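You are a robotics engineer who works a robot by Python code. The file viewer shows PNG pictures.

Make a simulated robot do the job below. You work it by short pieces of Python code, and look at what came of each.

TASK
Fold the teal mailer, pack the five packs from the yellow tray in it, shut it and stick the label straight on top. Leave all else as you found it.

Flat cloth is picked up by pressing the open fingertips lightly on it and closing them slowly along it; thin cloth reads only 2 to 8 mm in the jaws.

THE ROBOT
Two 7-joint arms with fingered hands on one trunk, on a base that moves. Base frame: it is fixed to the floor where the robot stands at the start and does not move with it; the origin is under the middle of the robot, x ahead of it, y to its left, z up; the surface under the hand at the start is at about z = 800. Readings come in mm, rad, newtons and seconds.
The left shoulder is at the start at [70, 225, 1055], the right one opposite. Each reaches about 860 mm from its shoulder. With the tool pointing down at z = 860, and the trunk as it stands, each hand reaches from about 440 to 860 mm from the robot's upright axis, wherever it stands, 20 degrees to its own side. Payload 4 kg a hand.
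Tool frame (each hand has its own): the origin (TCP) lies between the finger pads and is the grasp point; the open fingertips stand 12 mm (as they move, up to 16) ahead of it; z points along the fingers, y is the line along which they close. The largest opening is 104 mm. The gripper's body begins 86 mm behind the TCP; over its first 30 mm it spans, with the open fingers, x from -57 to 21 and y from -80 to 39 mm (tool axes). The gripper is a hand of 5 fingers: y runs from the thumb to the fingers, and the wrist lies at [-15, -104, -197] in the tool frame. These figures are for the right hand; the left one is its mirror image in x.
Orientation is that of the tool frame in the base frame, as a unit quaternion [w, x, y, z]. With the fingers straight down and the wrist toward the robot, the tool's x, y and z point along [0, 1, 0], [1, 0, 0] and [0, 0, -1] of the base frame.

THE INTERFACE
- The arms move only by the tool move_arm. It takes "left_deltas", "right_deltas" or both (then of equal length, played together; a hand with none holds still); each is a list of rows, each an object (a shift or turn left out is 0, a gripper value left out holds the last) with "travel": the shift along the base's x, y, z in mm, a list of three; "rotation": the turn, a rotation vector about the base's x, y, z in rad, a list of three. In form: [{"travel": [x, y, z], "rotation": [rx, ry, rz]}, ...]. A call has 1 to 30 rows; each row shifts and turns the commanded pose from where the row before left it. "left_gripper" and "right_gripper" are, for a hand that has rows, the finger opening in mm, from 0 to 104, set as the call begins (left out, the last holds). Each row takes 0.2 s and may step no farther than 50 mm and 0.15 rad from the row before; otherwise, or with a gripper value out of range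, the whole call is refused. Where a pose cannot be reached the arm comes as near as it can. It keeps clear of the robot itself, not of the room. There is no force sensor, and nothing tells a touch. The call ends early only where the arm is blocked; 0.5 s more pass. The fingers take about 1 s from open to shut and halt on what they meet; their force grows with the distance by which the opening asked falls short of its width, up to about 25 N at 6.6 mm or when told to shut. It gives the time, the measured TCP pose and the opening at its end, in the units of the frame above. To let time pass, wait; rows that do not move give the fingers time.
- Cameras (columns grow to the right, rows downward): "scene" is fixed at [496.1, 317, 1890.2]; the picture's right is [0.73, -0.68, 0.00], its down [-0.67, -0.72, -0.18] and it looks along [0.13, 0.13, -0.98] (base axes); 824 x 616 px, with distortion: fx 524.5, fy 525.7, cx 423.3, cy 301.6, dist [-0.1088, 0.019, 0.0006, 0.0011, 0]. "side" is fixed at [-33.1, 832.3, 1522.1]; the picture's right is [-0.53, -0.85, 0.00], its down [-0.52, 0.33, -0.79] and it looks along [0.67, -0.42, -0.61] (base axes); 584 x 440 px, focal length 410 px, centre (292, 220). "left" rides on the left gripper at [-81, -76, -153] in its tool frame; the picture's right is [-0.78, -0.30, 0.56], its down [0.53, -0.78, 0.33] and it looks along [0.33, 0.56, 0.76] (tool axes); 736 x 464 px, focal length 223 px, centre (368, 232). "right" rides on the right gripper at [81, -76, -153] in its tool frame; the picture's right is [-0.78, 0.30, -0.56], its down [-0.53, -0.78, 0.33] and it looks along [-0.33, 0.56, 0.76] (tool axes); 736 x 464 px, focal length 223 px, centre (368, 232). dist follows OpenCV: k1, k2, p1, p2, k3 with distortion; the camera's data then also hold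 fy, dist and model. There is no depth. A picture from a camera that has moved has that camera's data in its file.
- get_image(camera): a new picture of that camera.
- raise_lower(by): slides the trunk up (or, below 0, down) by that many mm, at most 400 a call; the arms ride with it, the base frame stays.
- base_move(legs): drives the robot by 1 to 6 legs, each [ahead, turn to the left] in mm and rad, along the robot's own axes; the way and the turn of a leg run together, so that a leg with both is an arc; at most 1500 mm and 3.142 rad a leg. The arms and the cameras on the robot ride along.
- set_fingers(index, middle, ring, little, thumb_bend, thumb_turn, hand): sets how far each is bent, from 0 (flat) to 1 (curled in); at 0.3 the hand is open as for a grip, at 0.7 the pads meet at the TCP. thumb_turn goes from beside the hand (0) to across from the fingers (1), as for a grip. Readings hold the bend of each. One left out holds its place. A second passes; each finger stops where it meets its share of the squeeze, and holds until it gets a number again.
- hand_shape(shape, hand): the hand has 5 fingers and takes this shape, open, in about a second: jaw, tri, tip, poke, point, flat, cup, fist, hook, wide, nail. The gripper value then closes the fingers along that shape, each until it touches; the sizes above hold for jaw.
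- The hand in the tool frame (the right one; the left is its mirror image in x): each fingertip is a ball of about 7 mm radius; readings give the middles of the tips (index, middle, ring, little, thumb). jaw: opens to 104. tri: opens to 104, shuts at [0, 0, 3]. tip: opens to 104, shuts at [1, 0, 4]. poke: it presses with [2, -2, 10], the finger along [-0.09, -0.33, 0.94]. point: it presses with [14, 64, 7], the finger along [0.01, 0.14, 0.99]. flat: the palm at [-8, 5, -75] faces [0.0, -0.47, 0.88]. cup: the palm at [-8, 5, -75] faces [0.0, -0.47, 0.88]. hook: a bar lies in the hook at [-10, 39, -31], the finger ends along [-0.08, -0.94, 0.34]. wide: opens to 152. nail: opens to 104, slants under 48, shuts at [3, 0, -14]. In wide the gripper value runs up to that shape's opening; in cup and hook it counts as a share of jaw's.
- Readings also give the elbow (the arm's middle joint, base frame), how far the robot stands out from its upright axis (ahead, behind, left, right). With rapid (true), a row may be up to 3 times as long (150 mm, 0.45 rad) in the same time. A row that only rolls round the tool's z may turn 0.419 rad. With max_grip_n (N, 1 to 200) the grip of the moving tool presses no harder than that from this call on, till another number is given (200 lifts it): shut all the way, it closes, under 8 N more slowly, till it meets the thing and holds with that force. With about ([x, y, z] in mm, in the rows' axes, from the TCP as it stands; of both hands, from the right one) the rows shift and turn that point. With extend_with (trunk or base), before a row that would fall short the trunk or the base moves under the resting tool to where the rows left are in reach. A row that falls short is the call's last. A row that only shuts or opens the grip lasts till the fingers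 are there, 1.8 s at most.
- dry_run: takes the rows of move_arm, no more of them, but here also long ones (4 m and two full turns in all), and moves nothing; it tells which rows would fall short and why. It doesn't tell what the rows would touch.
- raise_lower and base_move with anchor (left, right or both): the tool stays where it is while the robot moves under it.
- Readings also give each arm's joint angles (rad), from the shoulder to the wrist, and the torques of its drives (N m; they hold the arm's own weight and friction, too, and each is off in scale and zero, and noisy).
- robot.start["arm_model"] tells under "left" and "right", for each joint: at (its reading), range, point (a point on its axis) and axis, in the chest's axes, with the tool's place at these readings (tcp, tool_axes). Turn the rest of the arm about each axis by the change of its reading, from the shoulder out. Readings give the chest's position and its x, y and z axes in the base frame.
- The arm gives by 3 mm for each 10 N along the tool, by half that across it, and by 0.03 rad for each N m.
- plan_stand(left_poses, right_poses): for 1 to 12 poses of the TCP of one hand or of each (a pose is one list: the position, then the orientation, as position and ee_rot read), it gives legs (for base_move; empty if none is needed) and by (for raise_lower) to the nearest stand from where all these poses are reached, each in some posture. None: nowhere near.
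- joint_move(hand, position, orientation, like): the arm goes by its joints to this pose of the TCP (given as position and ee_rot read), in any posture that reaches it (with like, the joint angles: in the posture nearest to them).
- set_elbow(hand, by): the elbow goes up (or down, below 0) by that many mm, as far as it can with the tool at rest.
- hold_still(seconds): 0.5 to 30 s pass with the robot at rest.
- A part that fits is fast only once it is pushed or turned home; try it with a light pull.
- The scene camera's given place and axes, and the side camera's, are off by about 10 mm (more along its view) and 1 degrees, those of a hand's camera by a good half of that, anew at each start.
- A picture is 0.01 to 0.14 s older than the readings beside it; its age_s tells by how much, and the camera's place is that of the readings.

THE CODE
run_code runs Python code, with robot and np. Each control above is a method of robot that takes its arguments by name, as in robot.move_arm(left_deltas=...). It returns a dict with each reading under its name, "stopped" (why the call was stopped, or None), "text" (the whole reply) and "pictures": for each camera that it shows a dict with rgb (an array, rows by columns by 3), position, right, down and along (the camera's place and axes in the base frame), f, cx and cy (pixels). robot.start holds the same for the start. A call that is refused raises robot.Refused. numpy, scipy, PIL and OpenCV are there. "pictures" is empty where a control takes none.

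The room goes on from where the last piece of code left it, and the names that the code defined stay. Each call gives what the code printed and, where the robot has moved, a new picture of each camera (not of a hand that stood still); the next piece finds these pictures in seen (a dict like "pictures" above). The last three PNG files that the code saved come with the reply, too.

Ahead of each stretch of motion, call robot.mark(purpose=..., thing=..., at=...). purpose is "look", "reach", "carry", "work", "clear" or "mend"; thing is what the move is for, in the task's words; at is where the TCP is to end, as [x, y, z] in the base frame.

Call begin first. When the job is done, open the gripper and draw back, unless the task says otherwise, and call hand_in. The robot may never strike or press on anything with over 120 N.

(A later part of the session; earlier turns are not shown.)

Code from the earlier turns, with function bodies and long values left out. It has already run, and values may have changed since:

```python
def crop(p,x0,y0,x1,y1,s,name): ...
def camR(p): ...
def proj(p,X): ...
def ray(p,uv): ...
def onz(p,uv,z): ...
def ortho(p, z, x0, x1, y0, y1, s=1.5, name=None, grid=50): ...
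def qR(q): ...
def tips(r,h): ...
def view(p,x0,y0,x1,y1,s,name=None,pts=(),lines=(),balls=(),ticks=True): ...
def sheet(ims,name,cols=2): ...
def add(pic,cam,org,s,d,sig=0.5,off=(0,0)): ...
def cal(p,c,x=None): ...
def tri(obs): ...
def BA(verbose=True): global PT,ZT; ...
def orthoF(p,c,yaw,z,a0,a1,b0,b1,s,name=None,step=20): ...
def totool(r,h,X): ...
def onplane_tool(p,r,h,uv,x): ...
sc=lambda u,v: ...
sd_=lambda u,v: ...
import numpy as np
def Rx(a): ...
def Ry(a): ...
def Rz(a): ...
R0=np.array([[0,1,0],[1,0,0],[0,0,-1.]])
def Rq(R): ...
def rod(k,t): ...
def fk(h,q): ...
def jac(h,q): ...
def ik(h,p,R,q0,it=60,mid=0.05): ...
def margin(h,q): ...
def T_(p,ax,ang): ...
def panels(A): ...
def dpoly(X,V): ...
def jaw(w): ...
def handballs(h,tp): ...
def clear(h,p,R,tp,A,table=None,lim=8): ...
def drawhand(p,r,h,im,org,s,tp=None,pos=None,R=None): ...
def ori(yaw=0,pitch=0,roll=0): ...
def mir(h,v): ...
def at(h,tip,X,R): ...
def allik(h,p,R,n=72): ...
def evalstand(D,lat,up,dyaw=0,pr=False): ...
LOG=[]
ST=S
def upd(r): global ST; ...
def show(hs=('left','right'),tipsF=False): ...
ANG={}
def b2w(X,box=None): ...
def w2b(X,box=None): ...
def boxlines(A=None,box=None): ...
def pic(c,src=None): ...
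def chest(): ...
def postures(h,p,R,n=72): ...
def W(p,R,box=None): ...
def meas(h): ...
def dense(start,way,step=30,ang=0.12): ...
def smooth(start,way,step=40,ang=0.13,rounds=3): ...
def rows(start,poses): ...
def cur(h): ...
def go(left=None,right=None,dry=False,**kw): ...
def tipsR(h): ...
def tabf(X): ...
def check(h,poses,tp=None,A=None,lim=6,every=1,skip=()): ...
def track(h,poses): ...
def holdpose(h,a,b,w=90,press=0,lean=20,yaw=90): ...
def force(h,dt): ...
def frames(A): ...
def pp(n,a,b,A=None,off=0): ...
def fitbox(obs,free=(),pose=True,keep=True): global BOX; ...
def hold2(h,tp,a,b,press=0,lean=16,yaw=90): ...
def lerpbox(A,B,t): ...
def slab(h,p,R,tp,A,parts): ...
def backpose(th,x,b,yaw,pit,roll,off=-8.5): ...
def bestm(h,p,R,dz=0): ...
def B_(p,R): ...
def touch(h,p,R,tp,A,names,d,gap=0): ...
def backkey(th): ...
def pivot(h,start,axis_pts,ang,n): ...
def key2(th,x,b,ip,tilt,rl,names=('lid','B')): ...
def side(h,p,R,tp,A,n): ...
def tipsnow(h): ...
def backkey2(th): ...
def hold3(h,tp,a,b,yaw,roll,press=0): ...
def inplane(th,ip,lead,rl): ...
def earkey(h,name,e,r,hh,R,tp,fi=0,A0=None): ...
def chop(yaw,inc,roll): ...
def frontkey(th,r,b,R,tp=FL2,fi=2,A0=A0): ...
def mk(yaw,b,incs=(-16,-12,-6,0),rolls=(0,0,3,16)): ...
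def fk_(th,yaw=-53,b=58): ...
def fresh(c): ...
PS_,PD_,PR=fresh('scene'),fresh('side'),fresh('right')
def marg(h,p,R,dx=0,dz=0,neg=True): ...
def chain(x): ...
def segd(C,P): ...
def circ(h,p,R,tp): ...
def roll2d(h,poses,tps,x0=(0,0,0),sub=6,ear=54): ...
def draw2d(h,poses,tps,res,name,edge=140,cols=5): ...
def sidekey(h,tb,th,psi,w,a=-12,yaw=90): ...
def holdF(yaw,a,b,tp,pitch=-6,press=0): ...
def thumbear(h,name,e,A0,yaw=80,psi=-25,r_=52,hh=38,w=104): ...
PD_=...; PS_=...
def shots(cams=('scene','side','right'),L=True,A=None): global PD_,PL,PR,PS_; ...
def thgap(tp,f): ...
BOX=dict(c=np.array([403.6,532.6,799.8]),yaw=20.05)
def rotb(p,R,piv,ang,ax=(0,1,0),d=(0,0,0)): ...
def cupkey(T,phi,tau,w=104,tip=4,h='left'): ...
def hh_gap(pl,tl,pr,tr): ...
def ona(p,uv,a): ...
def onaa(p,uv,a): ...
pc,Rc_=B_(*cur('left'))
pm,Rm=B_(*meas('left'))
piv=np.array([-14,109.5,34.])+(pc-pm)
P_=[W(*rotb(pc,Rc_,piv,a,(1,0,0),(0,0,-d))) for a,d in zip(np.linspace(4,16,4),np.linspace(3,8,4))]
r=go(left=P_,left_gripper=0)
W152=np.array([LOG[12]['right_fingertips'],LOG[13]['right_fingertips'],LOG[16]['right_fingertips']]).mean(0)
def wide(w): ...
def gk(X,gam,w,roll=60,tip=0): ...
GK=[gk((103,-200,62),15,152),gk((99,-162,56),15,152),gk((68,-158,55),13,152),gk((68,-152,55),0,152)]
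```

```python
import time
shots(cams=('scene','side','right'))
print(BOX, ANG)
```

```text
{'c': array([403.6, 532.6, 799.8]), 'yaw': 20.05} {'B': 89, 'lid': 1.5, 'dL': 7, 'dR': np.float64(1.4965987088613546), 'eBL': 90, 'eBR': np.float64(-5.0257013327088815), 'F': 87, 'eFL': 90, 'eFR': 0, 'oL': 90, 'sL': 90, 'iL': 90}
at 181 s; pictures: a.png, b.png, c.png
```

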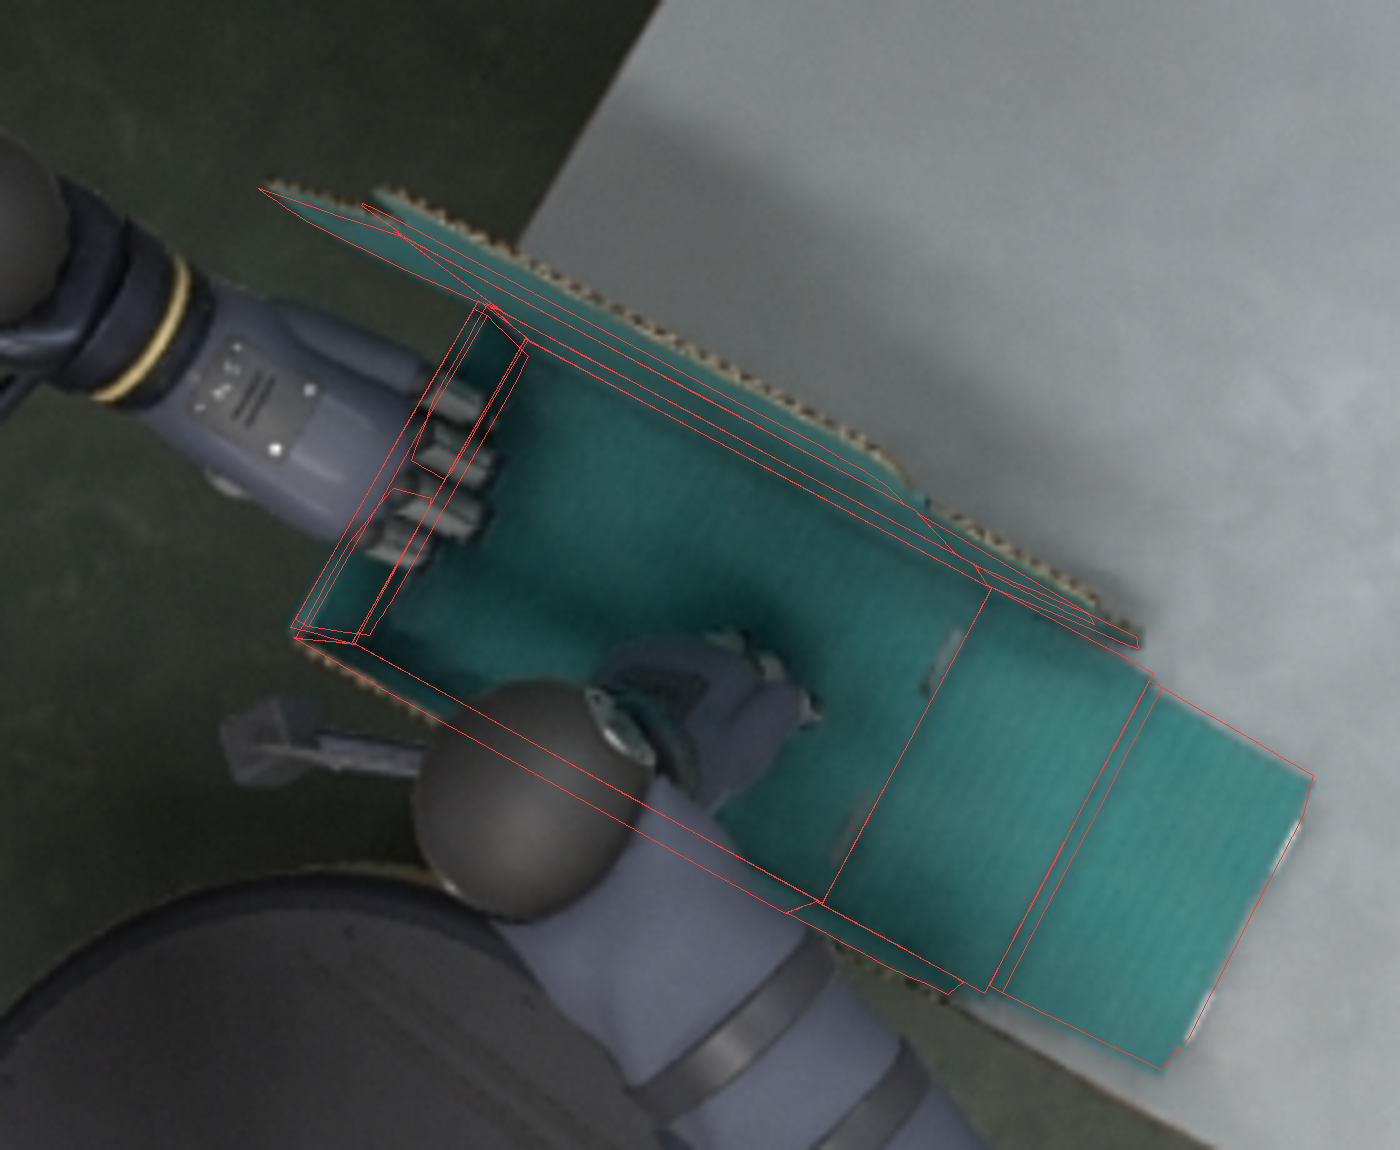

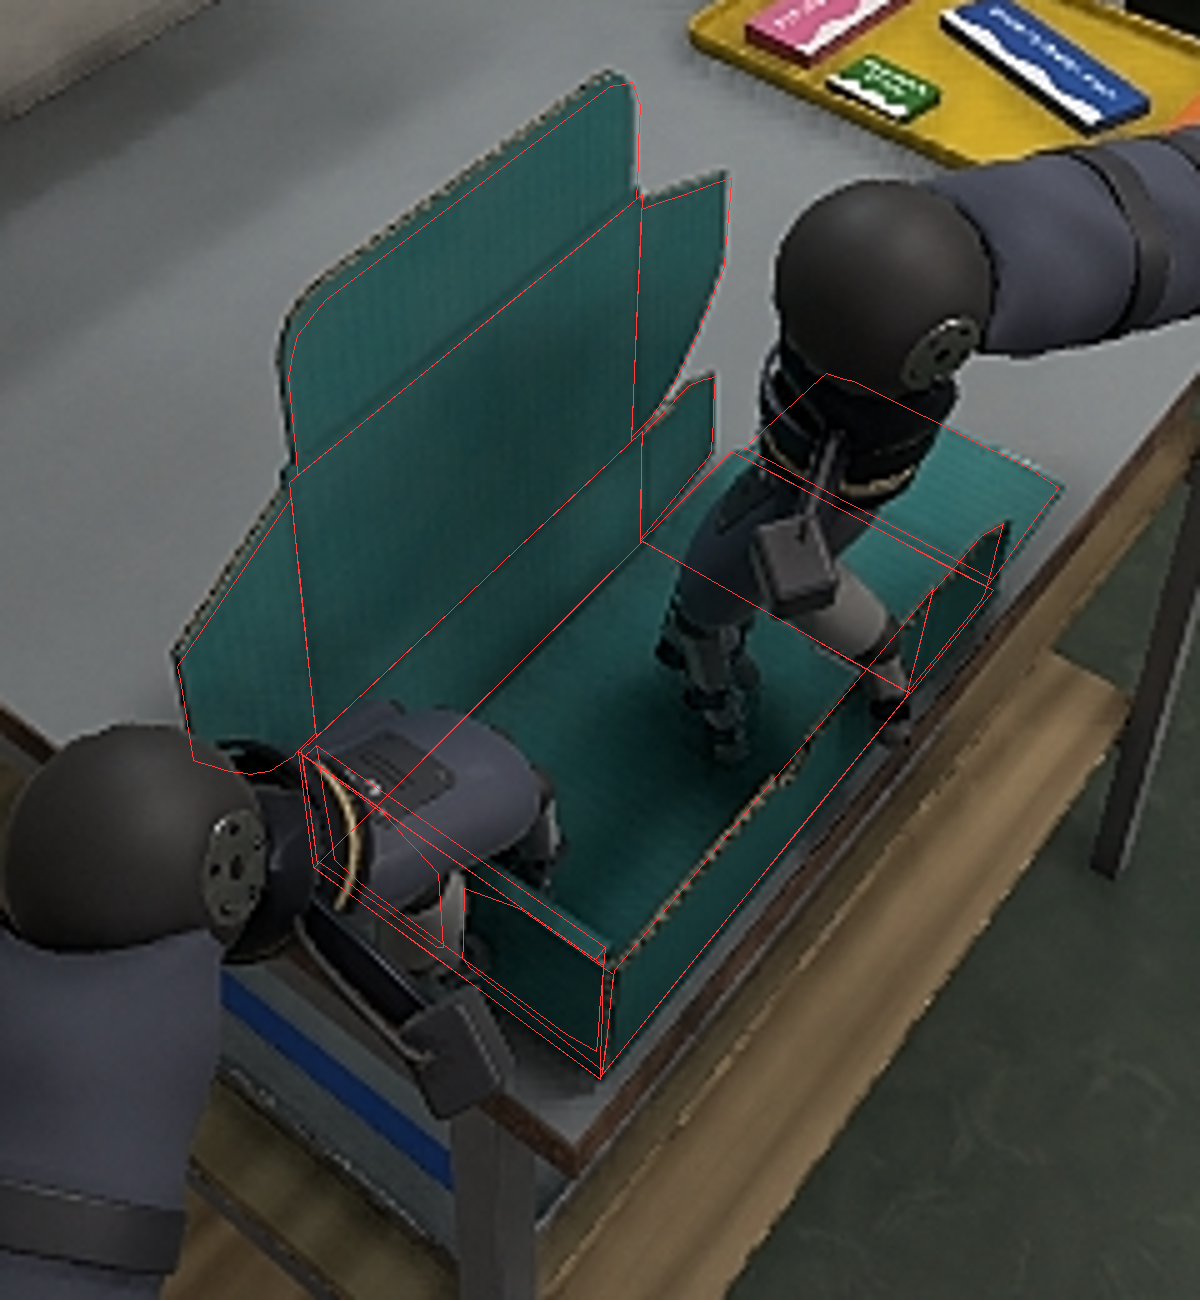

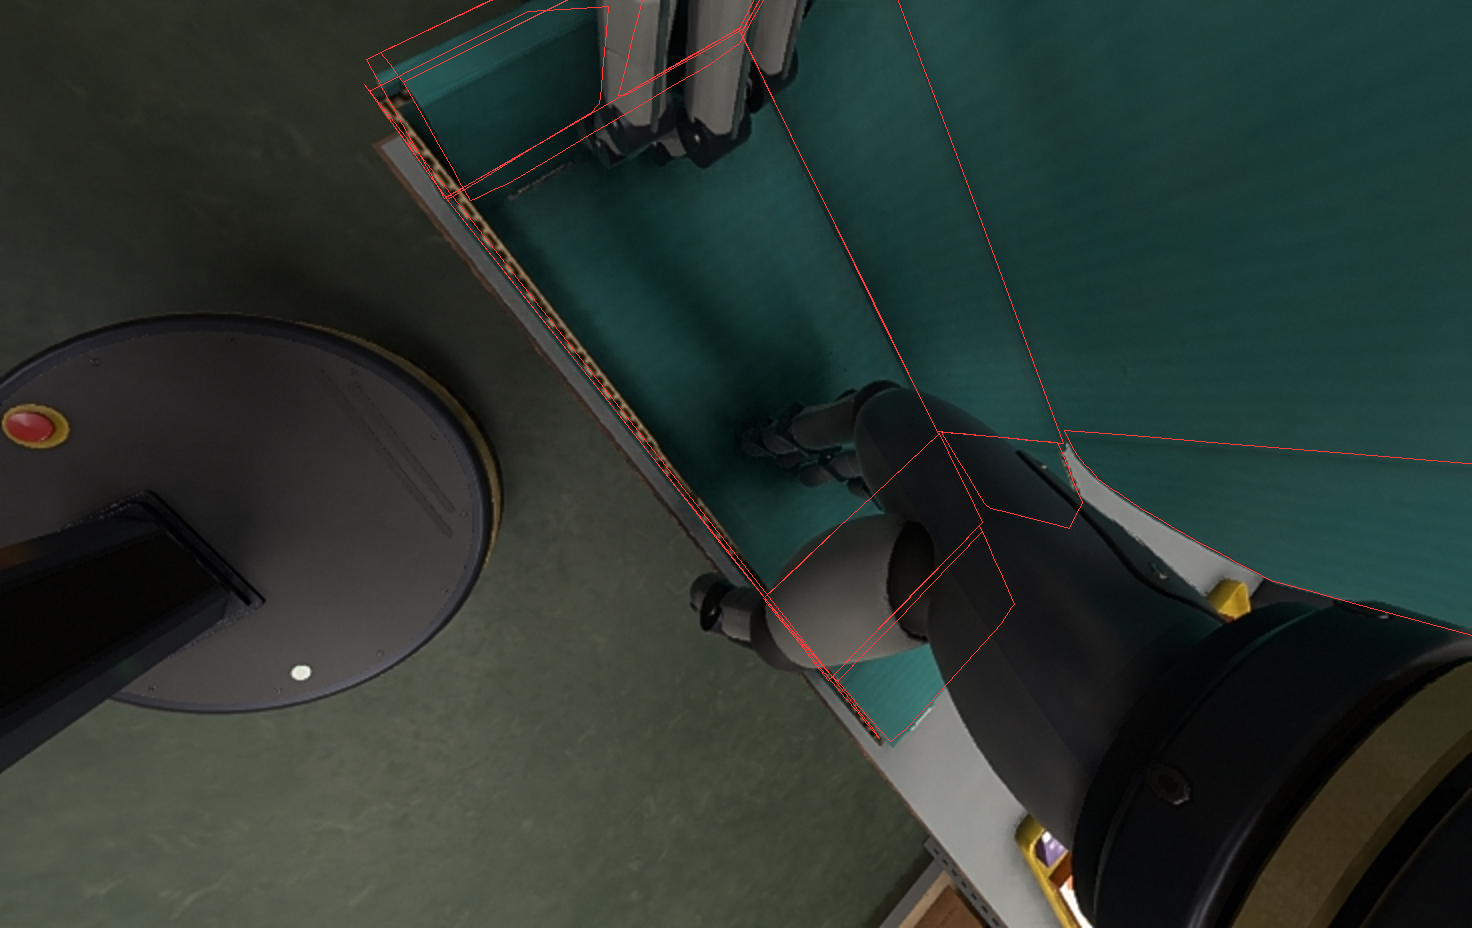

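```python
p0,R0r=B_(*cur('right'))
print(p0.round(1)); print(np.array([w2b(t) for t in tips(ST,'right')]).round(1))
print(W152, wide(152), wide(44), wide(60))
GK=[gk((103,-200,62),15,152),gk((99,-162,56),15,152),gk((68,-158,55),13,152),gk((68,-152,55),0,152)]
for p,R in GK:
    print(p.round(1), (p+np.array(wide(152))@R.T).round(0).tolist())
try:
    print(check('right',GK,tp=wide(152),A=ANG,lim=10))
except Exception as e:
    import traceback; traceback.print_exc()
```

```text
[-77.8 -55.4  40.2]
[[-29.  -33.5  12.9]
 [-19.1 -48.7  12. ]
 [-16.  -64.5  16.7]
 [ -5.1 -74.6  36.6]
 [-92.  -55.4  52.5]]
[[ 5.66666667e+00  8.32666667e+01 -1.49000000e+01]
 [-1.12000000e+01  8.28000000e+01 -1.31000000e+01]
 [-2.87000000e+01  8.48000000e+01 -1.73000000e+01]
 [-4.54000000e+01  7.75000000e+01 -3.75000000e+01]
 [ 6.66666667e-02 -8.42666667e+01 -1.70000000e+01]] [[ 5.66666667e+00  8.32666667e+01 -1.49000000e+01]
 [-1.12000000e+01  8.28000000e+01 -1.31000000e+01]
 [-2.87000000e+01  8.48000000e+01 -1.73000000e+01]
 [-4.54000000e+01  7.75000000e+01 -3.75000000e+01]
 [ 6.66666667e-02 -8.42666667e+01 -1.70000000e+01]] [[  6.          29.           3.57692308]
 [-11.          29.           4.        ]
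 [-27.42307692  30.           0.        ]
 [-42.42307692  29.88461538 -14.96153846]
 [  0.         -30.           2.57692308]] [[  6.          37.           3.42307692]
 [-11.          37.           4.        ]
 [-27.57692308  38.           0.        ]
 [-42.57692308  37.11538462 -16.03846154]
 [  0.         -38.           2.42307692]]
[  20.  -211.8   49.6] [[103.0, -200.0, 62.0], [104.0, -207.0, 46.0], [109.0, -218.0, 33.0], [109.0, -245.0, 29.0], [-58.0, -248.0, 58.0]]
[  16.  -173.8   43.6] [[99.0, -162.0, 56.0], [100.0, -169.0, 40.0], [105.0, -180.0, 27.0], [105.0, -207.0, 23.0], [-62.0, -210.0, 52.0]]
[ -15.4 -166.9   42.6] [[68.0, -158.0, 55.0], [69.0, -165.0, 39.0], [74.0, -176.0, 26.0], [73.0, -203.0, 22.0], [-94.0, -200.0, 51.0]]
[ -15.3 -141.9   42.6] [[68.0, -152.0, 55.0], [68.0, -159.0, 39.0], [70.0, -171.0, 26.0], [62.0, -197.0, 22.0], [-100.0, -157.0, 51.0]]
None
at 181 s; pictures: none, as the robot has not moved
```

```python
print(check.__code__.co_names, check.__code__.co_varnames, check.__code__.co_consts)
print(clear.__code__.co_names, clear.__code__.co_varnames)
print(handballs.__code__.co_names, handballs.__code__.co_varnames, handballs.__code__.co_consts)
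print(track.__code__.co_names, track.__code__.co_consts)
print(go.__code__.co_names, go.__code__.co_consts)
for p,R in GK:
    print(clear('right',*W(p,R),wide(152),ANG,tabf,12))
    print('box', clear('right',p,R,wide(152),ANG,tabf,12))
```

```text
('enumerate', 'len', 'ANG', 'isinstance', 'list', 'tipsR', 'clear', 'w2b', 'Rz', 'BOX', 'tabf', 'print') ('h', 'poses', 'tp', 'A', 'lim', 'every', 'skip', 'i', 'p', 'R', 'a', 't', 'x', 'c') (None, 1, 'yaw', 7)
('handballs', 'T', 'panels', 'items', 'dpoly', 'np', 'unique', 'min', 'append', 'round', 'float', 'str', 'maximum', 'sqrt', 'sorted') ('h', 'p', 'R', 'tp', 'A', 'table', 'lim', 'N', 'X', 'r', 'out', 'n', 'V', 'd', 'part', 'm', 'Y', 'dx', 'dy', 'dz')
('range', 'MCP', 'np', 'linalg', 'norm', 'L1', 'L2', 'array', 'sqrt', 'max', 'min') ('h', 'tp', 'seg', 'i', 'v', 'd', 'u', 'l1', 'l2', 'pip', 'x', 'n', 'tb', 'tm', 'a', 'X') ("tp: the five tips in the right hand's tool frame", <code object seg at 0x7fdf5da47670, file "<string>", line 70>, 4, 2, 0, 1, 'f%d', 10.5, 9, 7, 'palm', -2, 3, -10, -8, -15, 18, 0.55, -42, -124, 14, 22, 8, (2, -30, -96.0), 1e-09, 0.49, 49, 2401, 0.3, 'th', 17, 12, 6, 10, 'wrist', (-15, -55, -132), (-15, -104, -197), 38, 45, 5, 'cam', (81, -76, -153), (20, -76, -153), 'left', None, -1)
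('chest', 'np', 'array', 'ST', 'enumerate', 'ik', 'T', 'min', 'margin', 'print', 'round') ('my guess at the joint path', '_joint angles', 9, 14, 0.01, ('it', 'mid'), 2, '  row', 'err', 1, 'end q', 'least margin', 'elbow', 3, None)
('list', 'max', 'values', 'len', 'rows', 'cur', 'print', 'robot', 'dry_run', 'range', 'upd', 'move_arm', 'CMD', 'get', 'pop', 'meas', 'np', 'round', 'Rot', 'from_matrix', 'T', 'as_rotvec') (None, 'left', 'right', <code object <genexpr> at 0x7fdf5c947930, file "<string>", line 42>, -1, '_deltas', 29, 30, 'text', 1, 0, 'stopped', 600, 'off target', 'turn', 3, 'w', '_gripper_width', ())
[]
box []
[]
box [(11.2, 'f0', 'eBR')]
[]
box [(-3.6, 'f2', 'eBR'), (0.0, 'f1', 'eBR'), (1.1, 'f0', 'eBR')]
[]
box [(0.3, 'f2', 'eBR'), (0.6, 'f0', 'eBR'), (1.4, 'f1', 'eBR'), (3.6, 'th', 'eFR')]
at 181 s; pictures: none, as the robot has not moved
```

```python
from scipy.spatial.transform import Rotation as Rot, Slerp
def slerp(Ra,Rb,t): return Slerp([0,1],Rot.from_matrix([Ra,Rb]))(t).as_matrix()
p0,Rc0=B_(*cur('right'))
K1=(p0+[0,-4,88],Rc0)
GK=[gk((103,-200,64),15,152),gk((99,-162,57),15,152),gk((64,-158,56),13,152),gk((63,-152,55),0,152)]
way=[(np.array([-62,-140,135.]),slerp(Rc0,GK[0][1],0.45)),(np.array([0,-215,112.]),slerp(Rc0,GK[0][1],0.95)),GK[0],GK[1]]
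P1=dense(cur('right'),[W(*K1)],step=30)
P2=smooth(W(*K1),[W(*k) for k in way],step=32,ang=0.12)
print(len(P1),len(P2))
check('right',P1,lim=8)
print('--')
check('right',P2,tp=wide(152),lim=14)
track('right',P1+P2)
P3=dense(P2[-1],[W(*GK[2]),W(*GK[3])],step=9,ang=0.05)
check('right',P3,tp=wide(152),lim=8)
track('right',P1+P2+P3)
```

```text
3 13
--
6 [(11.3, 'f1', 'dR')]
7 [(7.7, 'f0', 'dR'), (13.5, 'f1', 'dR')]
8 [(7.4, 'f0', 'dR')]
12 [(11.4, 'f0', 'eBR')]
right end q [ 0.82  1.05 -0.92  1.49  2.33 -0.96 -0.1 ] least margin 0.19 elbow [220.  26. 952.]
0 [(4.5, 'f0', 'eBR'), (7.1, 'f1', 'eBR')]
1 [(-2.1, 'f0', 'eBR'), (0.1, 'f1', 'eBR'), (4.9, 'f2', 'eBR')]
2 [(-7.9, 'f0', 'eBR'), (-7.0, 'f1', 'eBR'), (-2.2, 'f2', 'eBR')]
3 [(-6.6, 'f2', 'eBR'), (-3.0, 'f1', 'eBR'), (-1.8, 'f0', 'eBR')]
4 [(0.4, 'f2', 'eBR'), (4.0, 'f1', 'eBR'), (5.1, 'f0', 'eBR')]
5 [(1.0, 'f2', 'eBR'), (4.4, 'f1', 'eBR'), (4.9, 'f0', 'eBR')]
6 [(1.8, 'f2', 'eBR'), (4.7, 'f1', 'eBR'), (4.8, 'f0', 'eBR')]
7 [(2.8, 'f2', 'eBR'), (4.9, 'f0', 'eBR'), (5.1, 'f1', 'eBR')]
8 [(3.9, 'f2', 'eBR'), (5.1, 'f0', 'eBR'), (5.6, 'f1', 'eBR')]
9 [(5.2, 'f2', 'eBR'), (5.6, 'f0', 'eBR'), (6.4, 'f1', 'eBR'), (7.9, 'th', 'eFR')]
right end q [ 0.52  1.23 -0.76  1.91  2.09 -0.52  0.26] least margin 0.19 elbow [163. -14. 964.]
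at 181 s; pictures: none, as the robot has not moved
```

```python
way=[(np.array([-66,-145,135.]),slerp(Rc0,GK[0][1],0.45)),(np.array([-10,-228,105.]),slerp(Rc0,GK[0][1],0.95)),gk((104,-208,62),15,152),GK[1]]
P2=smooth(W(*K1),[W(*k) for k in way],step=32,ang=0.12)
check('right',P2,tp=wide(152),lim=14)
robot.mark(purpose='reach',thing='right ears of the teal mailer',at=[float(x) for x in P2[-1][0]])
go(right=P1)
go(right=P2,right_gripper=152)
print(np.array([w2b(t) for t in tips(ST,'right')]).round(1))
shots(cams=('scene','side','right'))
```

```text
12 [(11.4, 'f0', 'eBR')]
right off target [-2.8  1.4 -2.4] turn [ 0.     0.003 -0.005] w 59.9
right off target [ 1.1  2.4 -2.2] turn [-0.002  0.001  0.003] w 151.1
[[  99.3 -159.8   55.4]
 [ 102.1 -166.    39.2]
 [ 106.3 -177.4   27.2]
 [ 105.9 -205.    21.8]
 [ -59.1 -207.5   50.9]]
at 185 s; pictures: scene, right, side, a.png, b.png, c.png
```

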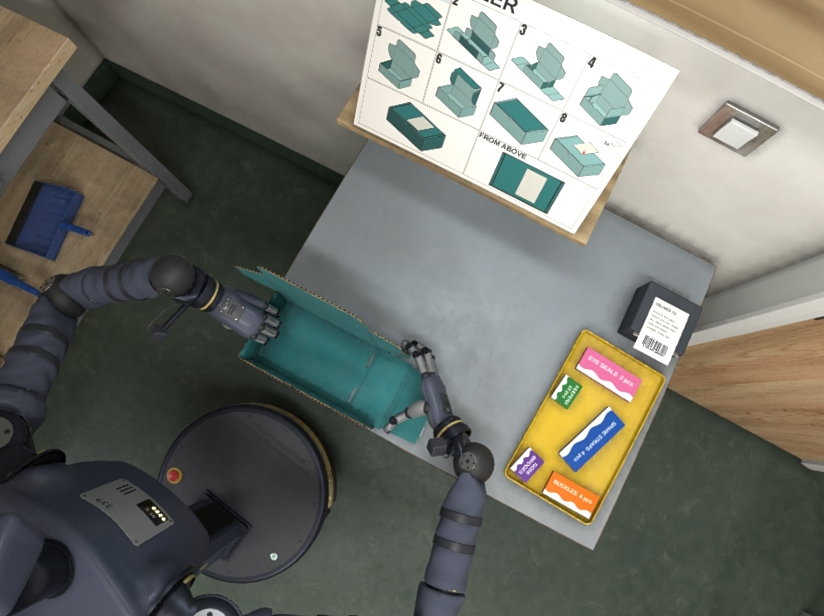

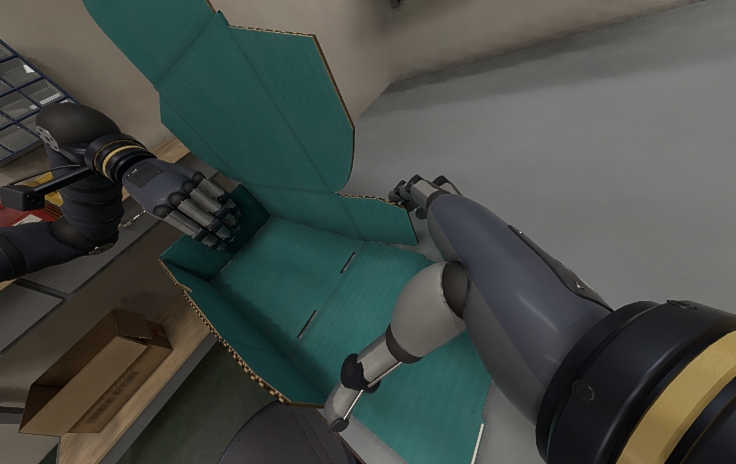

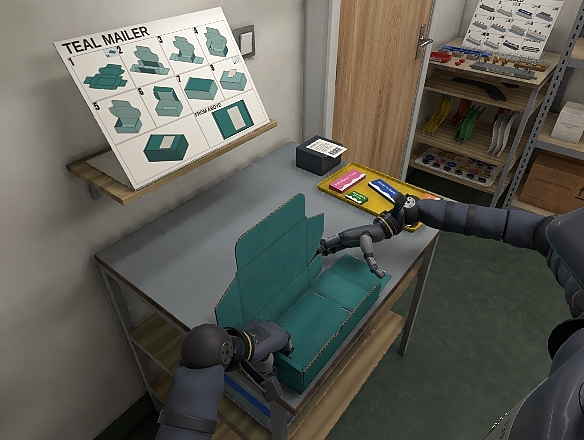

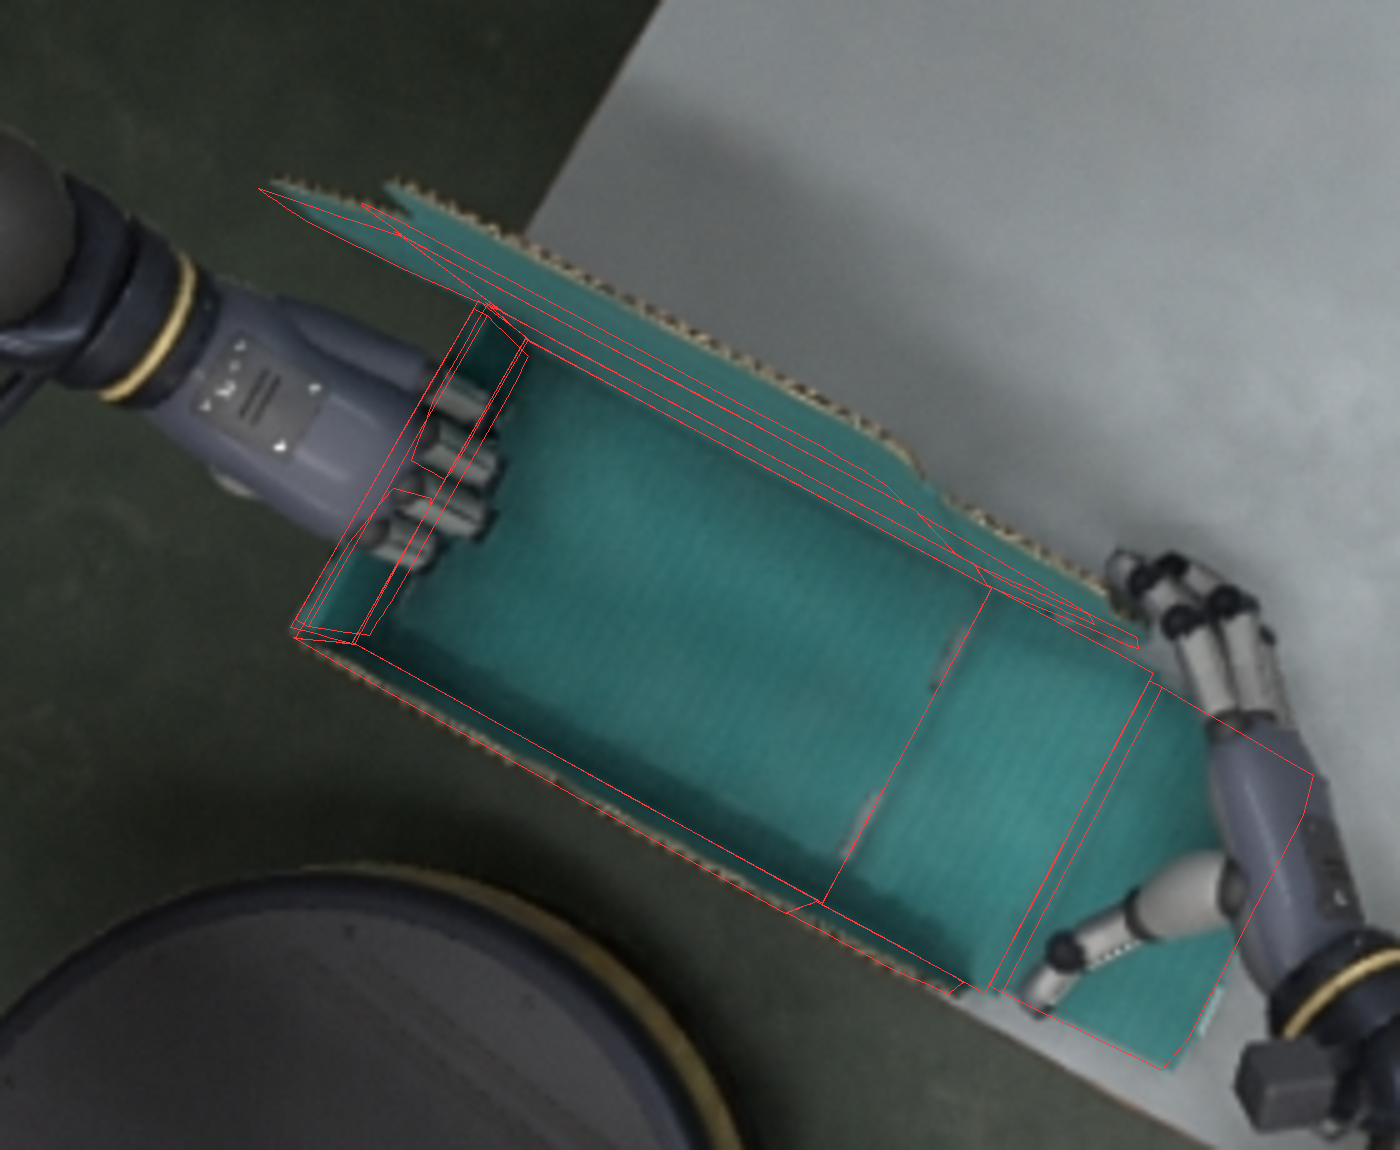

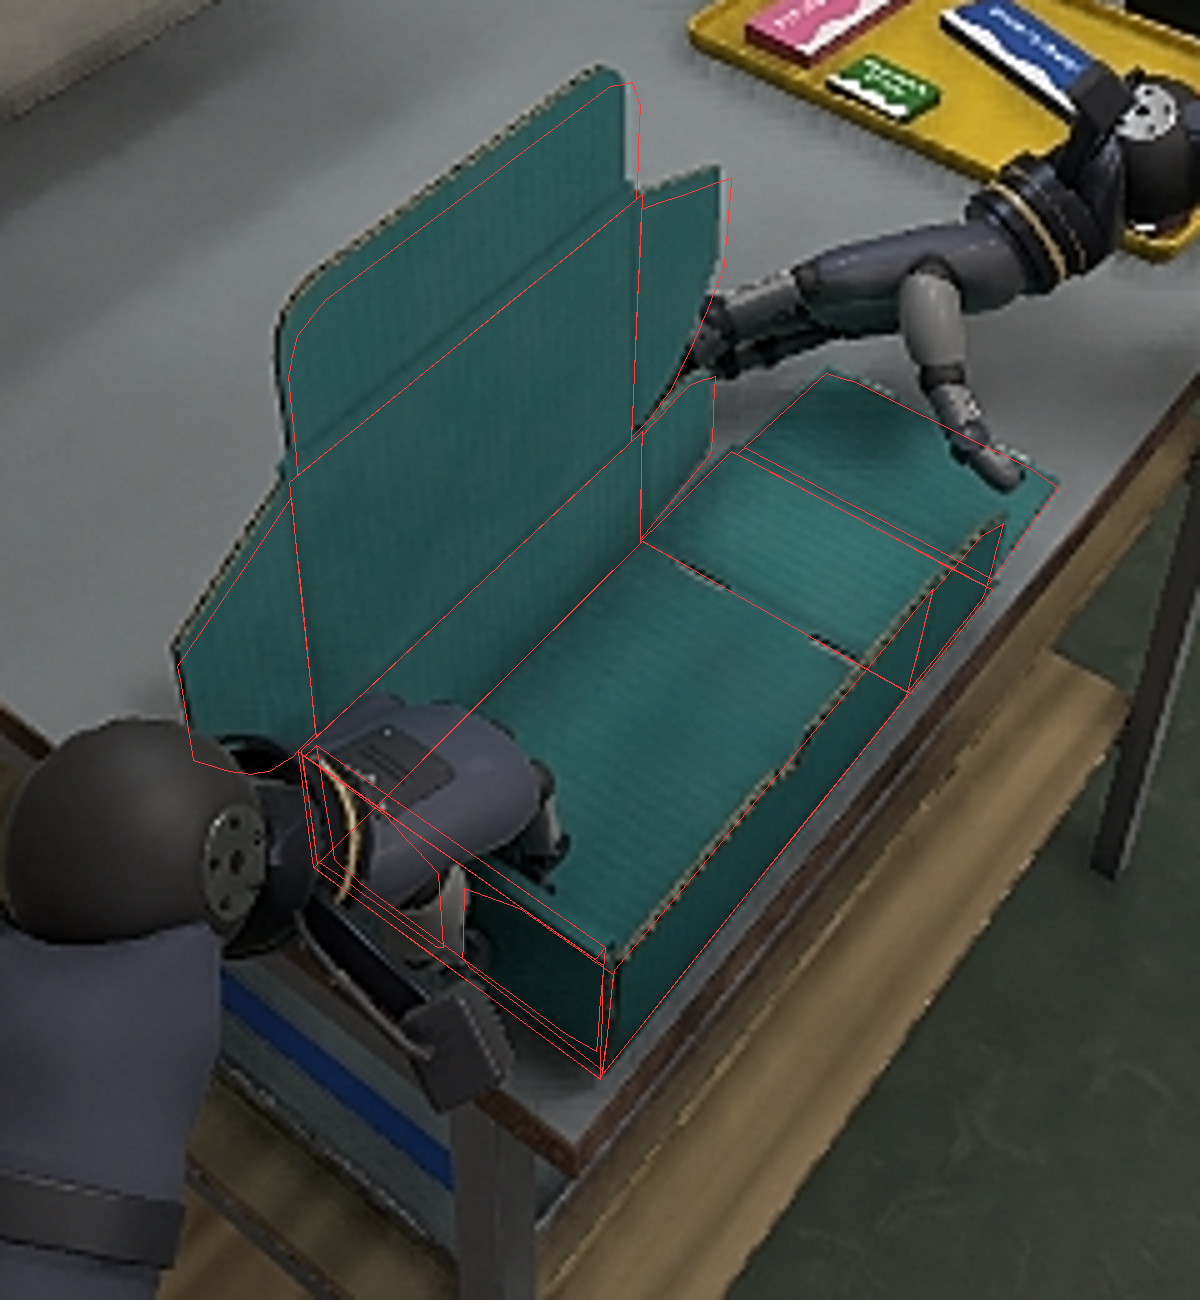

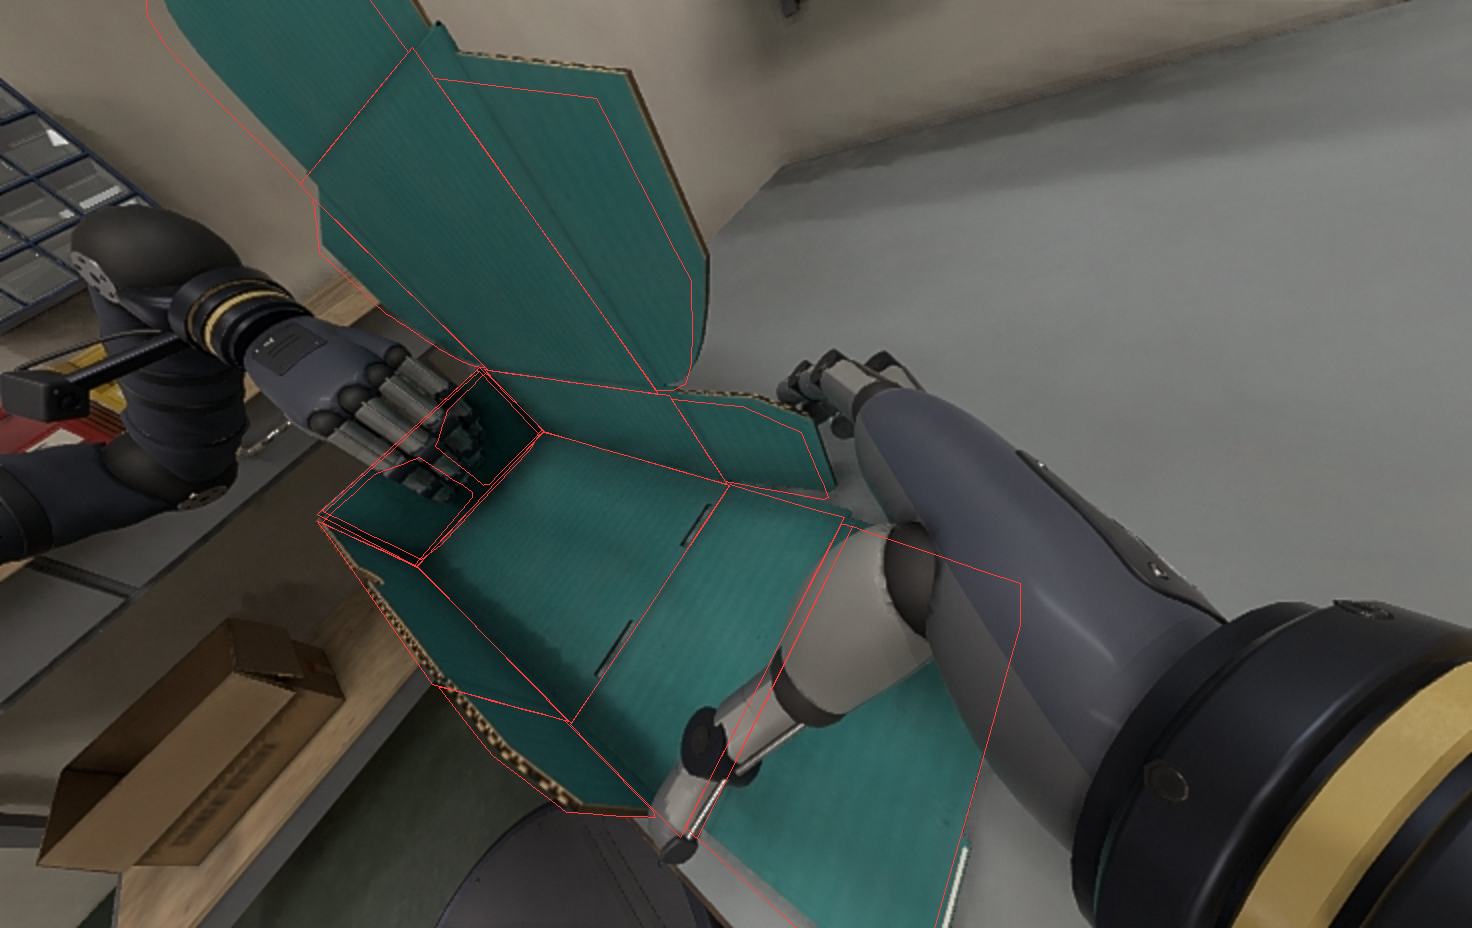

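```python
GK[2]=gk((64,-160,56),13,152); GK[3]=gk((63,-154,55),0,152)
P3=dense(cur('right'),[W(*GK[2]),W(*GK[3])],step=10,ang=0.06)
robot.mark(purpose='work',thing='right ears of the teal mailer',at=[float(x) for x in P3[-1][0]])
go(right=P3)
print(np.array([w2b(t) for t in tips(ST,'right')]).round(1))
shots(cams=('scene','side','right'))
```

```text
right off target [ 1.8  1.4 -1.2] turn [ 0.002 -0.004  0.002] w 151.5
[[  65.  -152.9   53.8]
 [  64.8 -159.4   38.7]
 [  66.  -171.6   26.7]
 [  58.5 -198.    21.3]
 [-101.7 -157.7   49.3]]
at 188 s; pictures: scene, right, side, a.png, b.png, c.png
```

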